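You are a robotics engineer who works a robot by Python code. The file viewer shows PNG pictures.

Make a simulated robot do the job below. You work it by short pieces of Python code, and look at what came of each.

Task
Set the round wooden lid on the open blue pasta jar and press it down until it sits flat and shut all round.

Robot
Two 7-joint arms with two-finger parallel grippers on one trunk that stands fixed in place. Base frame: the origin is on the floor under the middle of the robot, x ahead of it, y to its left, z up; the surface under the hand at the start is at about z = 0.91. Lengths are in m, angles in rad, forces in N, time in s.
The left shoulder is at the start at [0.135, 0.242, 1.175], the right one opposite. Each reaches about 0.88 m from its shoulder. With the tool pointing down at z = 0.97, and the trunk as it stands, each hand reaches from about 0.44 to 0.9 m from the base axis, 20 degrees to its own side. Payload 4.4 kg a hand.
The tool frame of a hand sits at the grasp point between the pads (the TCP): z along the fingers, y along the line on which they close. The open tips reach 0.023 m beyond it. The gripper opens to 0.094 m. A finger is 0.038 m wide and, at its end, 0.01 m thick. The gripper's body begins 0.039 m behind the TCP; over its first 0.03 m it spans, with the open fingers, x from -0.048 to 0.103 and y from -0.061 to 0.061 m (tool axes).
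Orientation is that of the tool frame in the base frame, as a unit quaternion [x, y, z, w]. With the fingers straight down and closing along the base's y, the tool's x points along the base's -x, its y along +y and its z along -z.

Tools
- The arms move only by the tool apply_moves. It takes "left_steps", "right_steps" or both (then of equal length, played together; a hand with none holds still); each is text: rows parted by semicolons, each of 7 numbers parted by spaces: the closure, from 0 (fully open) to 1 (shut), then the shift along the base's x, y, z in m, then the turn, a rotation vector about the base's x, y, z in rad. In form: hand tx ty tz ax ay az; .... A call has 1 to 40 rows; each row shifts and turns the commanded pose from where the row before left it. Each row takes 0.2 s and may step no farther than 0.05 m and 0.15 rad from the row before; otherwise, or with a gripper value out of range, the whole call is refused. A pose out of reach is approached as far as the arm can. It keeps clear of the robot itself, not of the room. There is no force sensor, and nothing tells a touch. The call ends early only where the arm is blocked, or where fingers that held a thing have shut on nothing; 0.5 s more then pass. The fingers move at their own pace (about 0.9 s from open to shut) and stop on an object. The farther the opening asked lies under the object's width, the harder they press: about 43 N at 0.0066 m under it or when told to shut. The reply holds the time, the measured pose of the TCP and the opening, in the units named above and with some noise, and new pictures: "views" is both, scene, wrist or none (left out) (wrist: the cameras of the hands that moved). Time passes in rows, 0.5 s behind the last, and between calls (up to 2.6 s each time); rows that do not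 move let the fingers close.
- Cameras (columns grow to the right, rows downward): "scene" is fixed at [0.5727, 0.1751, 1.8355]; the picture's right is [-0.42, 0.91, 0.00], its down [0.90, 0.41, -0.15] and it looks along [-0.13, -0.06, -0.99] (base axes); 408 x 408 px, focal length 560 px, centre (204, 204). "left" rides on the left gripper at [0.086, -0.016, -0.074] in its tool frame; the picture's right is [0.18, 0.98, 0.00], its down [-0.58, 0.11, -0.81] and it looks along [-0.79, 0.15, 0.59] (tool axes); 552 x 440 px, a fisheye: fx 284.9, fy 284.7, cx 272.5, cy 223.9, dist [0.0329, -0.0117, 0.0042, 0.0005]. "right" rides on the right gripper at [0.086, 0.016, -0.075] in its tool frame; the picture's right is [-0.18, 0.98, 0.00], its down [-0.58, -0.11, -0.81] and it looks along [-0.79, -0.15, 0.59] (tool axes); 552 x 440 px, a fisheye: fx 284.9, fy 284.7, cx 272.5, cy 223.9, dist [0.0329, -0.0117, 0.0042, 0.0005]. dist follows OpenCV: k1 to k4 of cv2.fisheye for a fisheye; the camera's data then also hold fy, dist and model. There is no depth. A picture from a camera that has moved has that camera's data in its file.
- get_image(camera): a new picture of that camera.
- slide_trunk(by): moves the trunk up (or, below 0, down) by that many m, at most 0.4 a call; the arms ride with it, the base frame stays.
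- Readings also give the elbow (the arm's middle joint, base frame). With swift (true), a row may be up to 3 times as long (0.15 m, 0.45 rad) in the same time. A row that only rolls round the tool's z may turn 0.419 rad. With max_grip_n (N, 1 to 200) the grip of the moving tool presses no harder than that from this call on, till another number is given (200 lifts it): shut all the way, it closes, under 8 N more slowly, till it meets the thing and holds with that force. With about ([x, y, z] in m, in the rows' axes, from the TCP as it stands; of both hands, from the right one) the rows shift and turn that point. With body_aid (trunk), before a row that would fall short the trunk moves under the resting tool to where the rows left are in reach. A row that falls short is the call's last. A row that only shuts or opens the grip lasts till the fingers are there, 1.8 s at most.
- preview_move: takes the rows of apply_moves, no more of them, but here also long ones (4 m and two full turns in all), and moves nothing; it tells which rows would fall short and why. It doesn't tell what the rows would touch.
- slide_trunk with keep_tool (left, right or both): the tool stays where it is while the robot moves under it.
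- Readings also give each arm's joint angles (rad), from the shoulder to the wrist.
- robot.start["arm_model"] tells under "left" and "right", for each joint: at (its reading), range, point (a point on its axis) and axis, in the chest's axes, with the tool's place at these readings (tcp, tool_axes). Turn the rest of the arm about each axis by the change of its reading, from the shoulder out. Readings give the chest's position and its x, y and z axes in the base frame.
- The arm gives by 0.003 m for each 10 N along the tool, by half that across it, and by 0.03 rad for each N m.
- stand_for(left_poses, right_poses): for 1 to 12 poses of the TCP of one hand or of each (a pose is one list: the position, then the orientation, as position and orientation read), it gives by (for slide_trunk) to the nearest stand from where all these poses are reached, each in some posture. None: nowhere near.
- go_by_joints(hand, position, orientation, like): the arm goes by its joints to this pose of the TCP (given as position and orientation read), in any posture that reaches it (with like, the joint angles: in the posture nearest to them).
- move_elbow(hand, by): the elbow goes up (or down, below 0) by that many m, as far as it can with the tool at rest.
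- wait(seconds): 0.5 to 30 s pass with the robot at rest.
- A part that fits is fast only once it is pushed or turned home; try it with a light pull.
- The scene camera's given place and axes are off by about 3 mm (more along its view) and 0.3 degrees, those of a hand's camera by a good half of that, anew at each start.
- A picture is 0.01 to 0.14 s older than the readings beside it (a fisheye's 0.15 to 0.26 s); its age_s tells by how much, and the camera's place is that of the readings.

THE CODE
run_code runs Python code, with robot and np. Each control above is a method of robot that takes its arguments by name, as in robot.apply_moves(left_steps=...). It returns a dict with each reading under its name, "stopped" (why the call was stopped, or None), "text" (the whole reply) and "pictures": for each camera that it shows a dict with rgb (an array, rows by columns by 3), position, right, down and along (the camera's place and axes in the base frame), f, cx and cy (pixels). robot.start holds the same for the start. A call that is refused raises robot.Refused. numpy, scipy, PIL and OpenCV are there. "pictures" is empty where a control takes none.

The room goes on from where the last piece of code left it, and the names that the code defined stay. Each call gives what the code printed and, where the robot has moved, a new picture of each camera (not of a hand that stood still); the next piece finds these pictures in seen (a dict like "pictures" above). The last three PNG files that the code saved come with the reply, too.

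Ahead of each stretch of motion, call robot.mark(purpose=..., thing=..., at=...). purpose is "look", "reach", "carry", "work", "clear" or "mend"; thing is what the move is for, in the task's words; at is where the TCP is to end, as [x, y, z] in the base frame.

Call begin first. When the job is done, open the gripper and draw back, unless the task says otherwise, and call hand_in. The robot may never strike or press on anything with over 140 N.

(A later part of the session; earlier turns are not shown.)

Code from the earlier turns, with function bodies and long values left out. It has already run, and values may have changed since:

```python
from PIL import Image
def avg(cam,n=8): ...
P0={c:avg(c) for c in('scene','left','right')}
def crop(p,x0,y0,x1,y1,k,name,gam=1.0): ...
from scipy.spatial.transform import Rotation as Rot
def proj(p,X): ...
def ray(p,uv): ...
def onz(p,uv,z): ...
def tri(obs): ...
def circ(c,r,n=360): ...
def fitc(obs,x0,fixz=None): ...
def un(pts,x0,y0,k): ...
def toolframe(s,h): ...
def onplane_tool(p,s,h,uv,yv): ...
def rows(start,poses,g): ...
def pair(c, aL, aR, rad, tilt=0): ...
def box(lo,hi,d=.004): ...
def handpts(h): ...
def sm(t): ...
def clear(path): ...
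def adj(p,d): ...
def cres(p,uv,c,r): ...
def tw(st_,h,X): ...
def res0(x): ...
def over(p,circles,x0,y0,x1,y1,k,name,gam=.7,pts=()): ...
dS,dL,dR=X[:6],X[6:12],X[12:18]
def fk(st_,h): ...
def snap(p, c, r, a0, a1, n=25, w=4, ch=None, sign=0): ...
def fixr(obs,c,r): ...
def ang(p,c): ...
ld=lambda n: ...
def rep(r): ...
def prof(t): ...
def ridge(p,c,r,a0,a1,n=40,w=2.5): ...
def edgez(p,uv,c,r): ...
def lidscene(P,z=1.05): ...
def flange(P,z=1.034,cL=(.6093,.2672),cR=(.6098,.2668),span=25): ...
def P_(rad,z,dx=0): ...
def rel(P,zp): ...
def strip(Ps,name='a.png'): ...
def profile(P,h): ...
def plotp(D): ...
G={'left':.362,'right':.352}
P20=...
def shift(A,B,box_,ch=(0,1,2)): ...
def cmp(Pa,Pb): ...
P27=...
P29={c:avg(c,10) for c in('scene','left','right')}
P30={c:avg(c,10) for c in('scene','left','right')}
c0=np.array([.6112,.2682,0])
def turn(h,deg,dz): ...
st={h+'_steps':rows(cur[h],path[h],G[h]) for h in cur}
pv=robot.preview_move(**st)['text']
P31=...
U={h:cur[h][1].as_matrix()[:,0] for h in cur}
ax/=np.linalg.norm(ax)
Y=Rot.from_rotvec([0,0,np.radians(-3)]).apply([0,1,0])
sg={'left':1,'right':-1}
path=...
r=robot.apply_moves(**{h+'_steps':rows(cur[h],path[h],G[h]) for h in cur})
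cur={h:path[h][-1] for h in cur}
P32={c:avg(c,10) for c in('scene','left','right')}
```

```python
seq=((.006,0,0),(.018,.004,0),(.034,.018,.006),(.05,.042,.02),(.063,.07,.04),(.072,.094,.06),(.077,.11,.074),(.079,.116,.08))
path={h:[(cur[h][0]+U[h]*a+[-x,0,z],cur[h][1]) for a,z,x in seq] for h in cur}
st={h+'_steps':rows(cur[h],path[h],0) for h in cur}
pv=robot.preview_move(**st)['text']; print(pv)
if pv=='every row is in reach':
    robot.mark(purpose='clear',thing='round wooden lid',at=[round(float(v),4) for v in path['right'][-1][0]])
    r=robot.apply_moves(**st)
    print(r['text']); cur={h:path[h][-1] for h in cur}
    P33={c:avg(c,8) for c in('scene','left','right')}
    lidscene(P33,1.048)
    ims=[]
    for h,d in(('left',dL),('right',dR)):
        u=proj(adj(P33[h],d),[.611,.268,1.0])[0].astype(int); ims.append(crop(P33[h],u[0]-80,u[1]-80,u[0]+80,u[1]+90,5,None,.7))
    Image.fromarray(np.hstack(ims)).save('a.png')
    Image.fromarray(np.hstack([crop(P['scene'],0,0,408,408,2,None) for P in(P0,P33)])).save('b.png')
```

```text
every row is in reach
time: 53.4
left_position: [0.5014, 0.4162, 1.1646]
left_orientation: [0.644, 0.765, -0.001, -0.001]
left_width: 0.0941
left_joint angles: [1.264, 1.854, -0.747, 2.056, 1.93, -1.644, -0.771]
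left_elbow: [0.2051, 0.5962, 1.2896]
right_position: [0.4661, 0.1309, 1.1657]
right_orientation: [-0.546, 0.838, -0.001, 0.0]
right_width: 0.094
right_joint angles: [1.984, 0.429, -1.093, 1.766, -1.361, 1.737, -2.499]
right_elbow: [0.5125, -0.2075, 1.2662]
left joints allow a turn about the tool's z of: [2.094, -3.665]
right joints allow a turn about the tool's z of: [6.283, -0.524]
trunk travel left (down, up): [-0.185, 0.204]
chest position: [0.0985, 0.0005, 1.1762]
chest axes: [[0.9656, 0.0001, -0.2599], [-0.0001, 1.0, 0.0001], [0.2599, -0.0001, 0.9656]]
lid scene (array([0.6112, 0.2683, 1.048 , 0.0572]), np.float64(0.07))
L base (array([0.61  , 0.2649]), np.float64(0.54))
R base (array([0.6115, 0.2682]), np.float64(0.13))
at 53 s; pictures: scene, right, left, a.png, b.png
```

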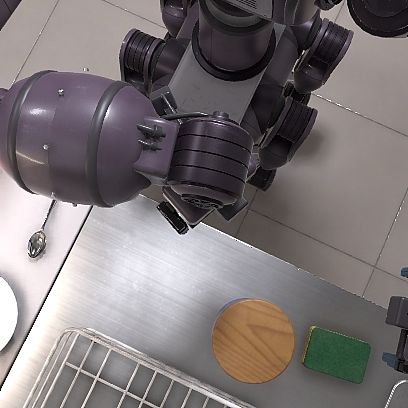

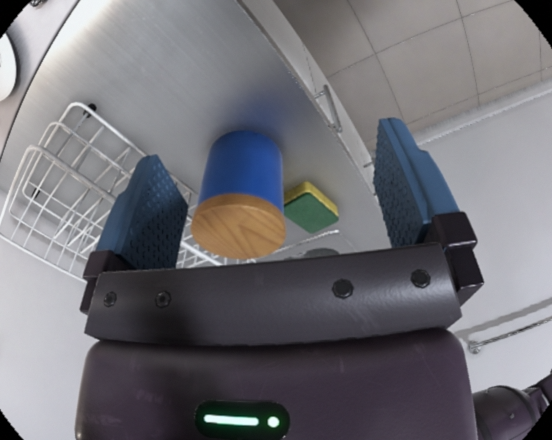

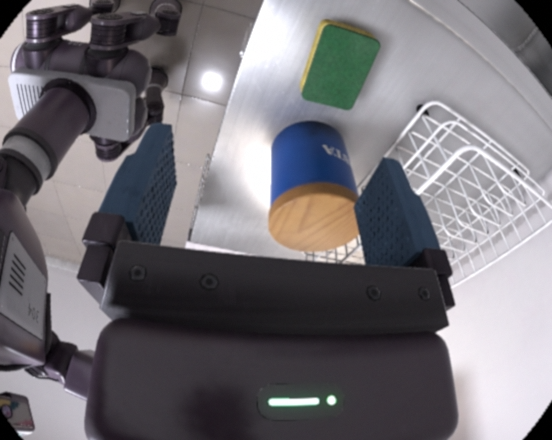

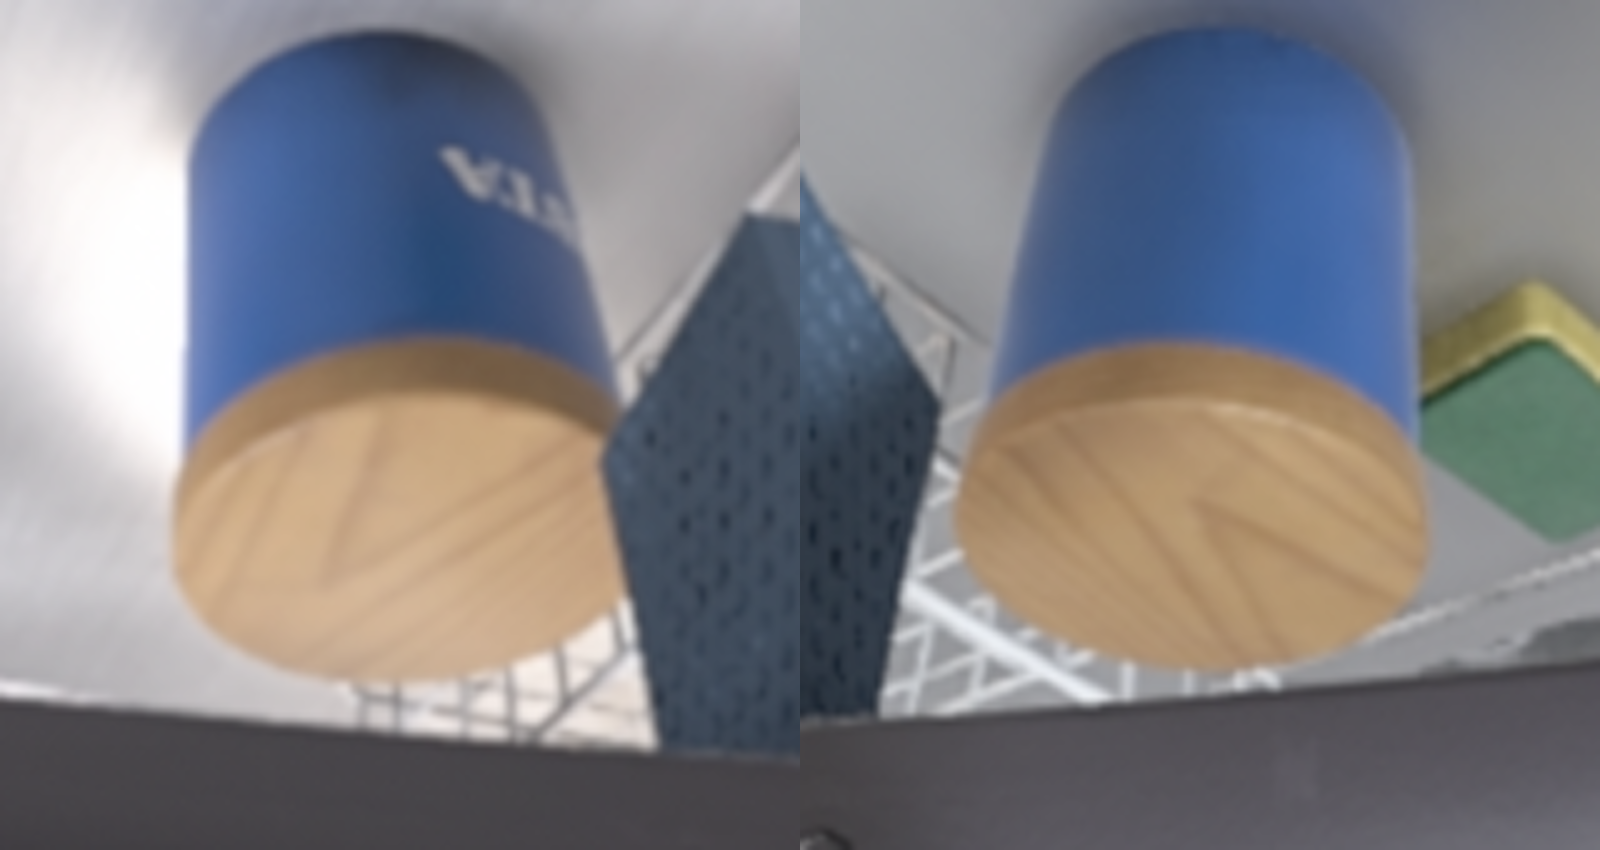

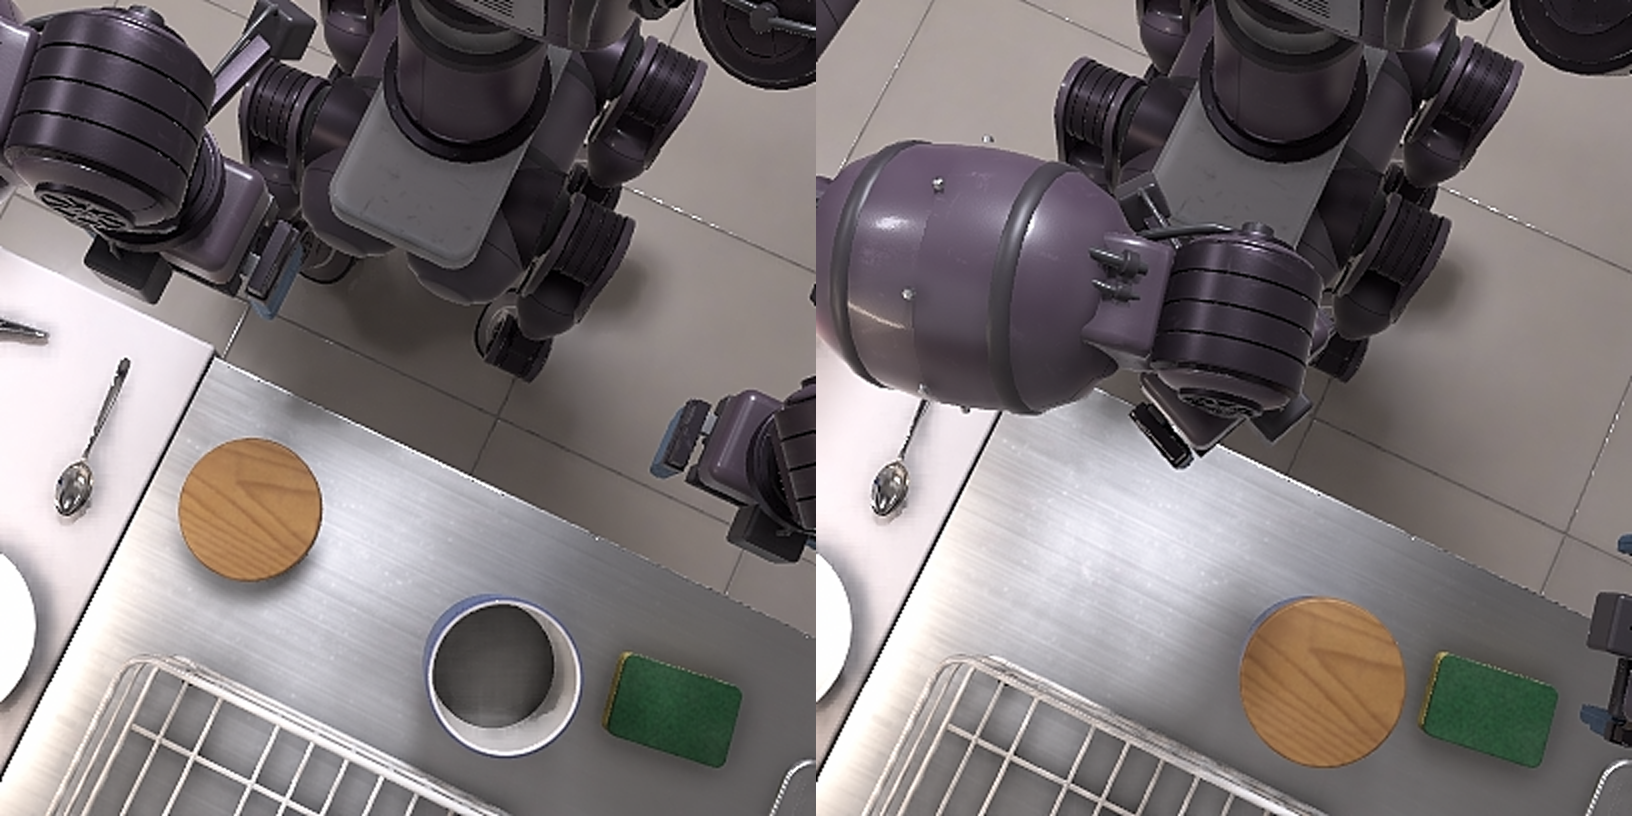

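Request:
hand_in()

```text
Handed in.
```

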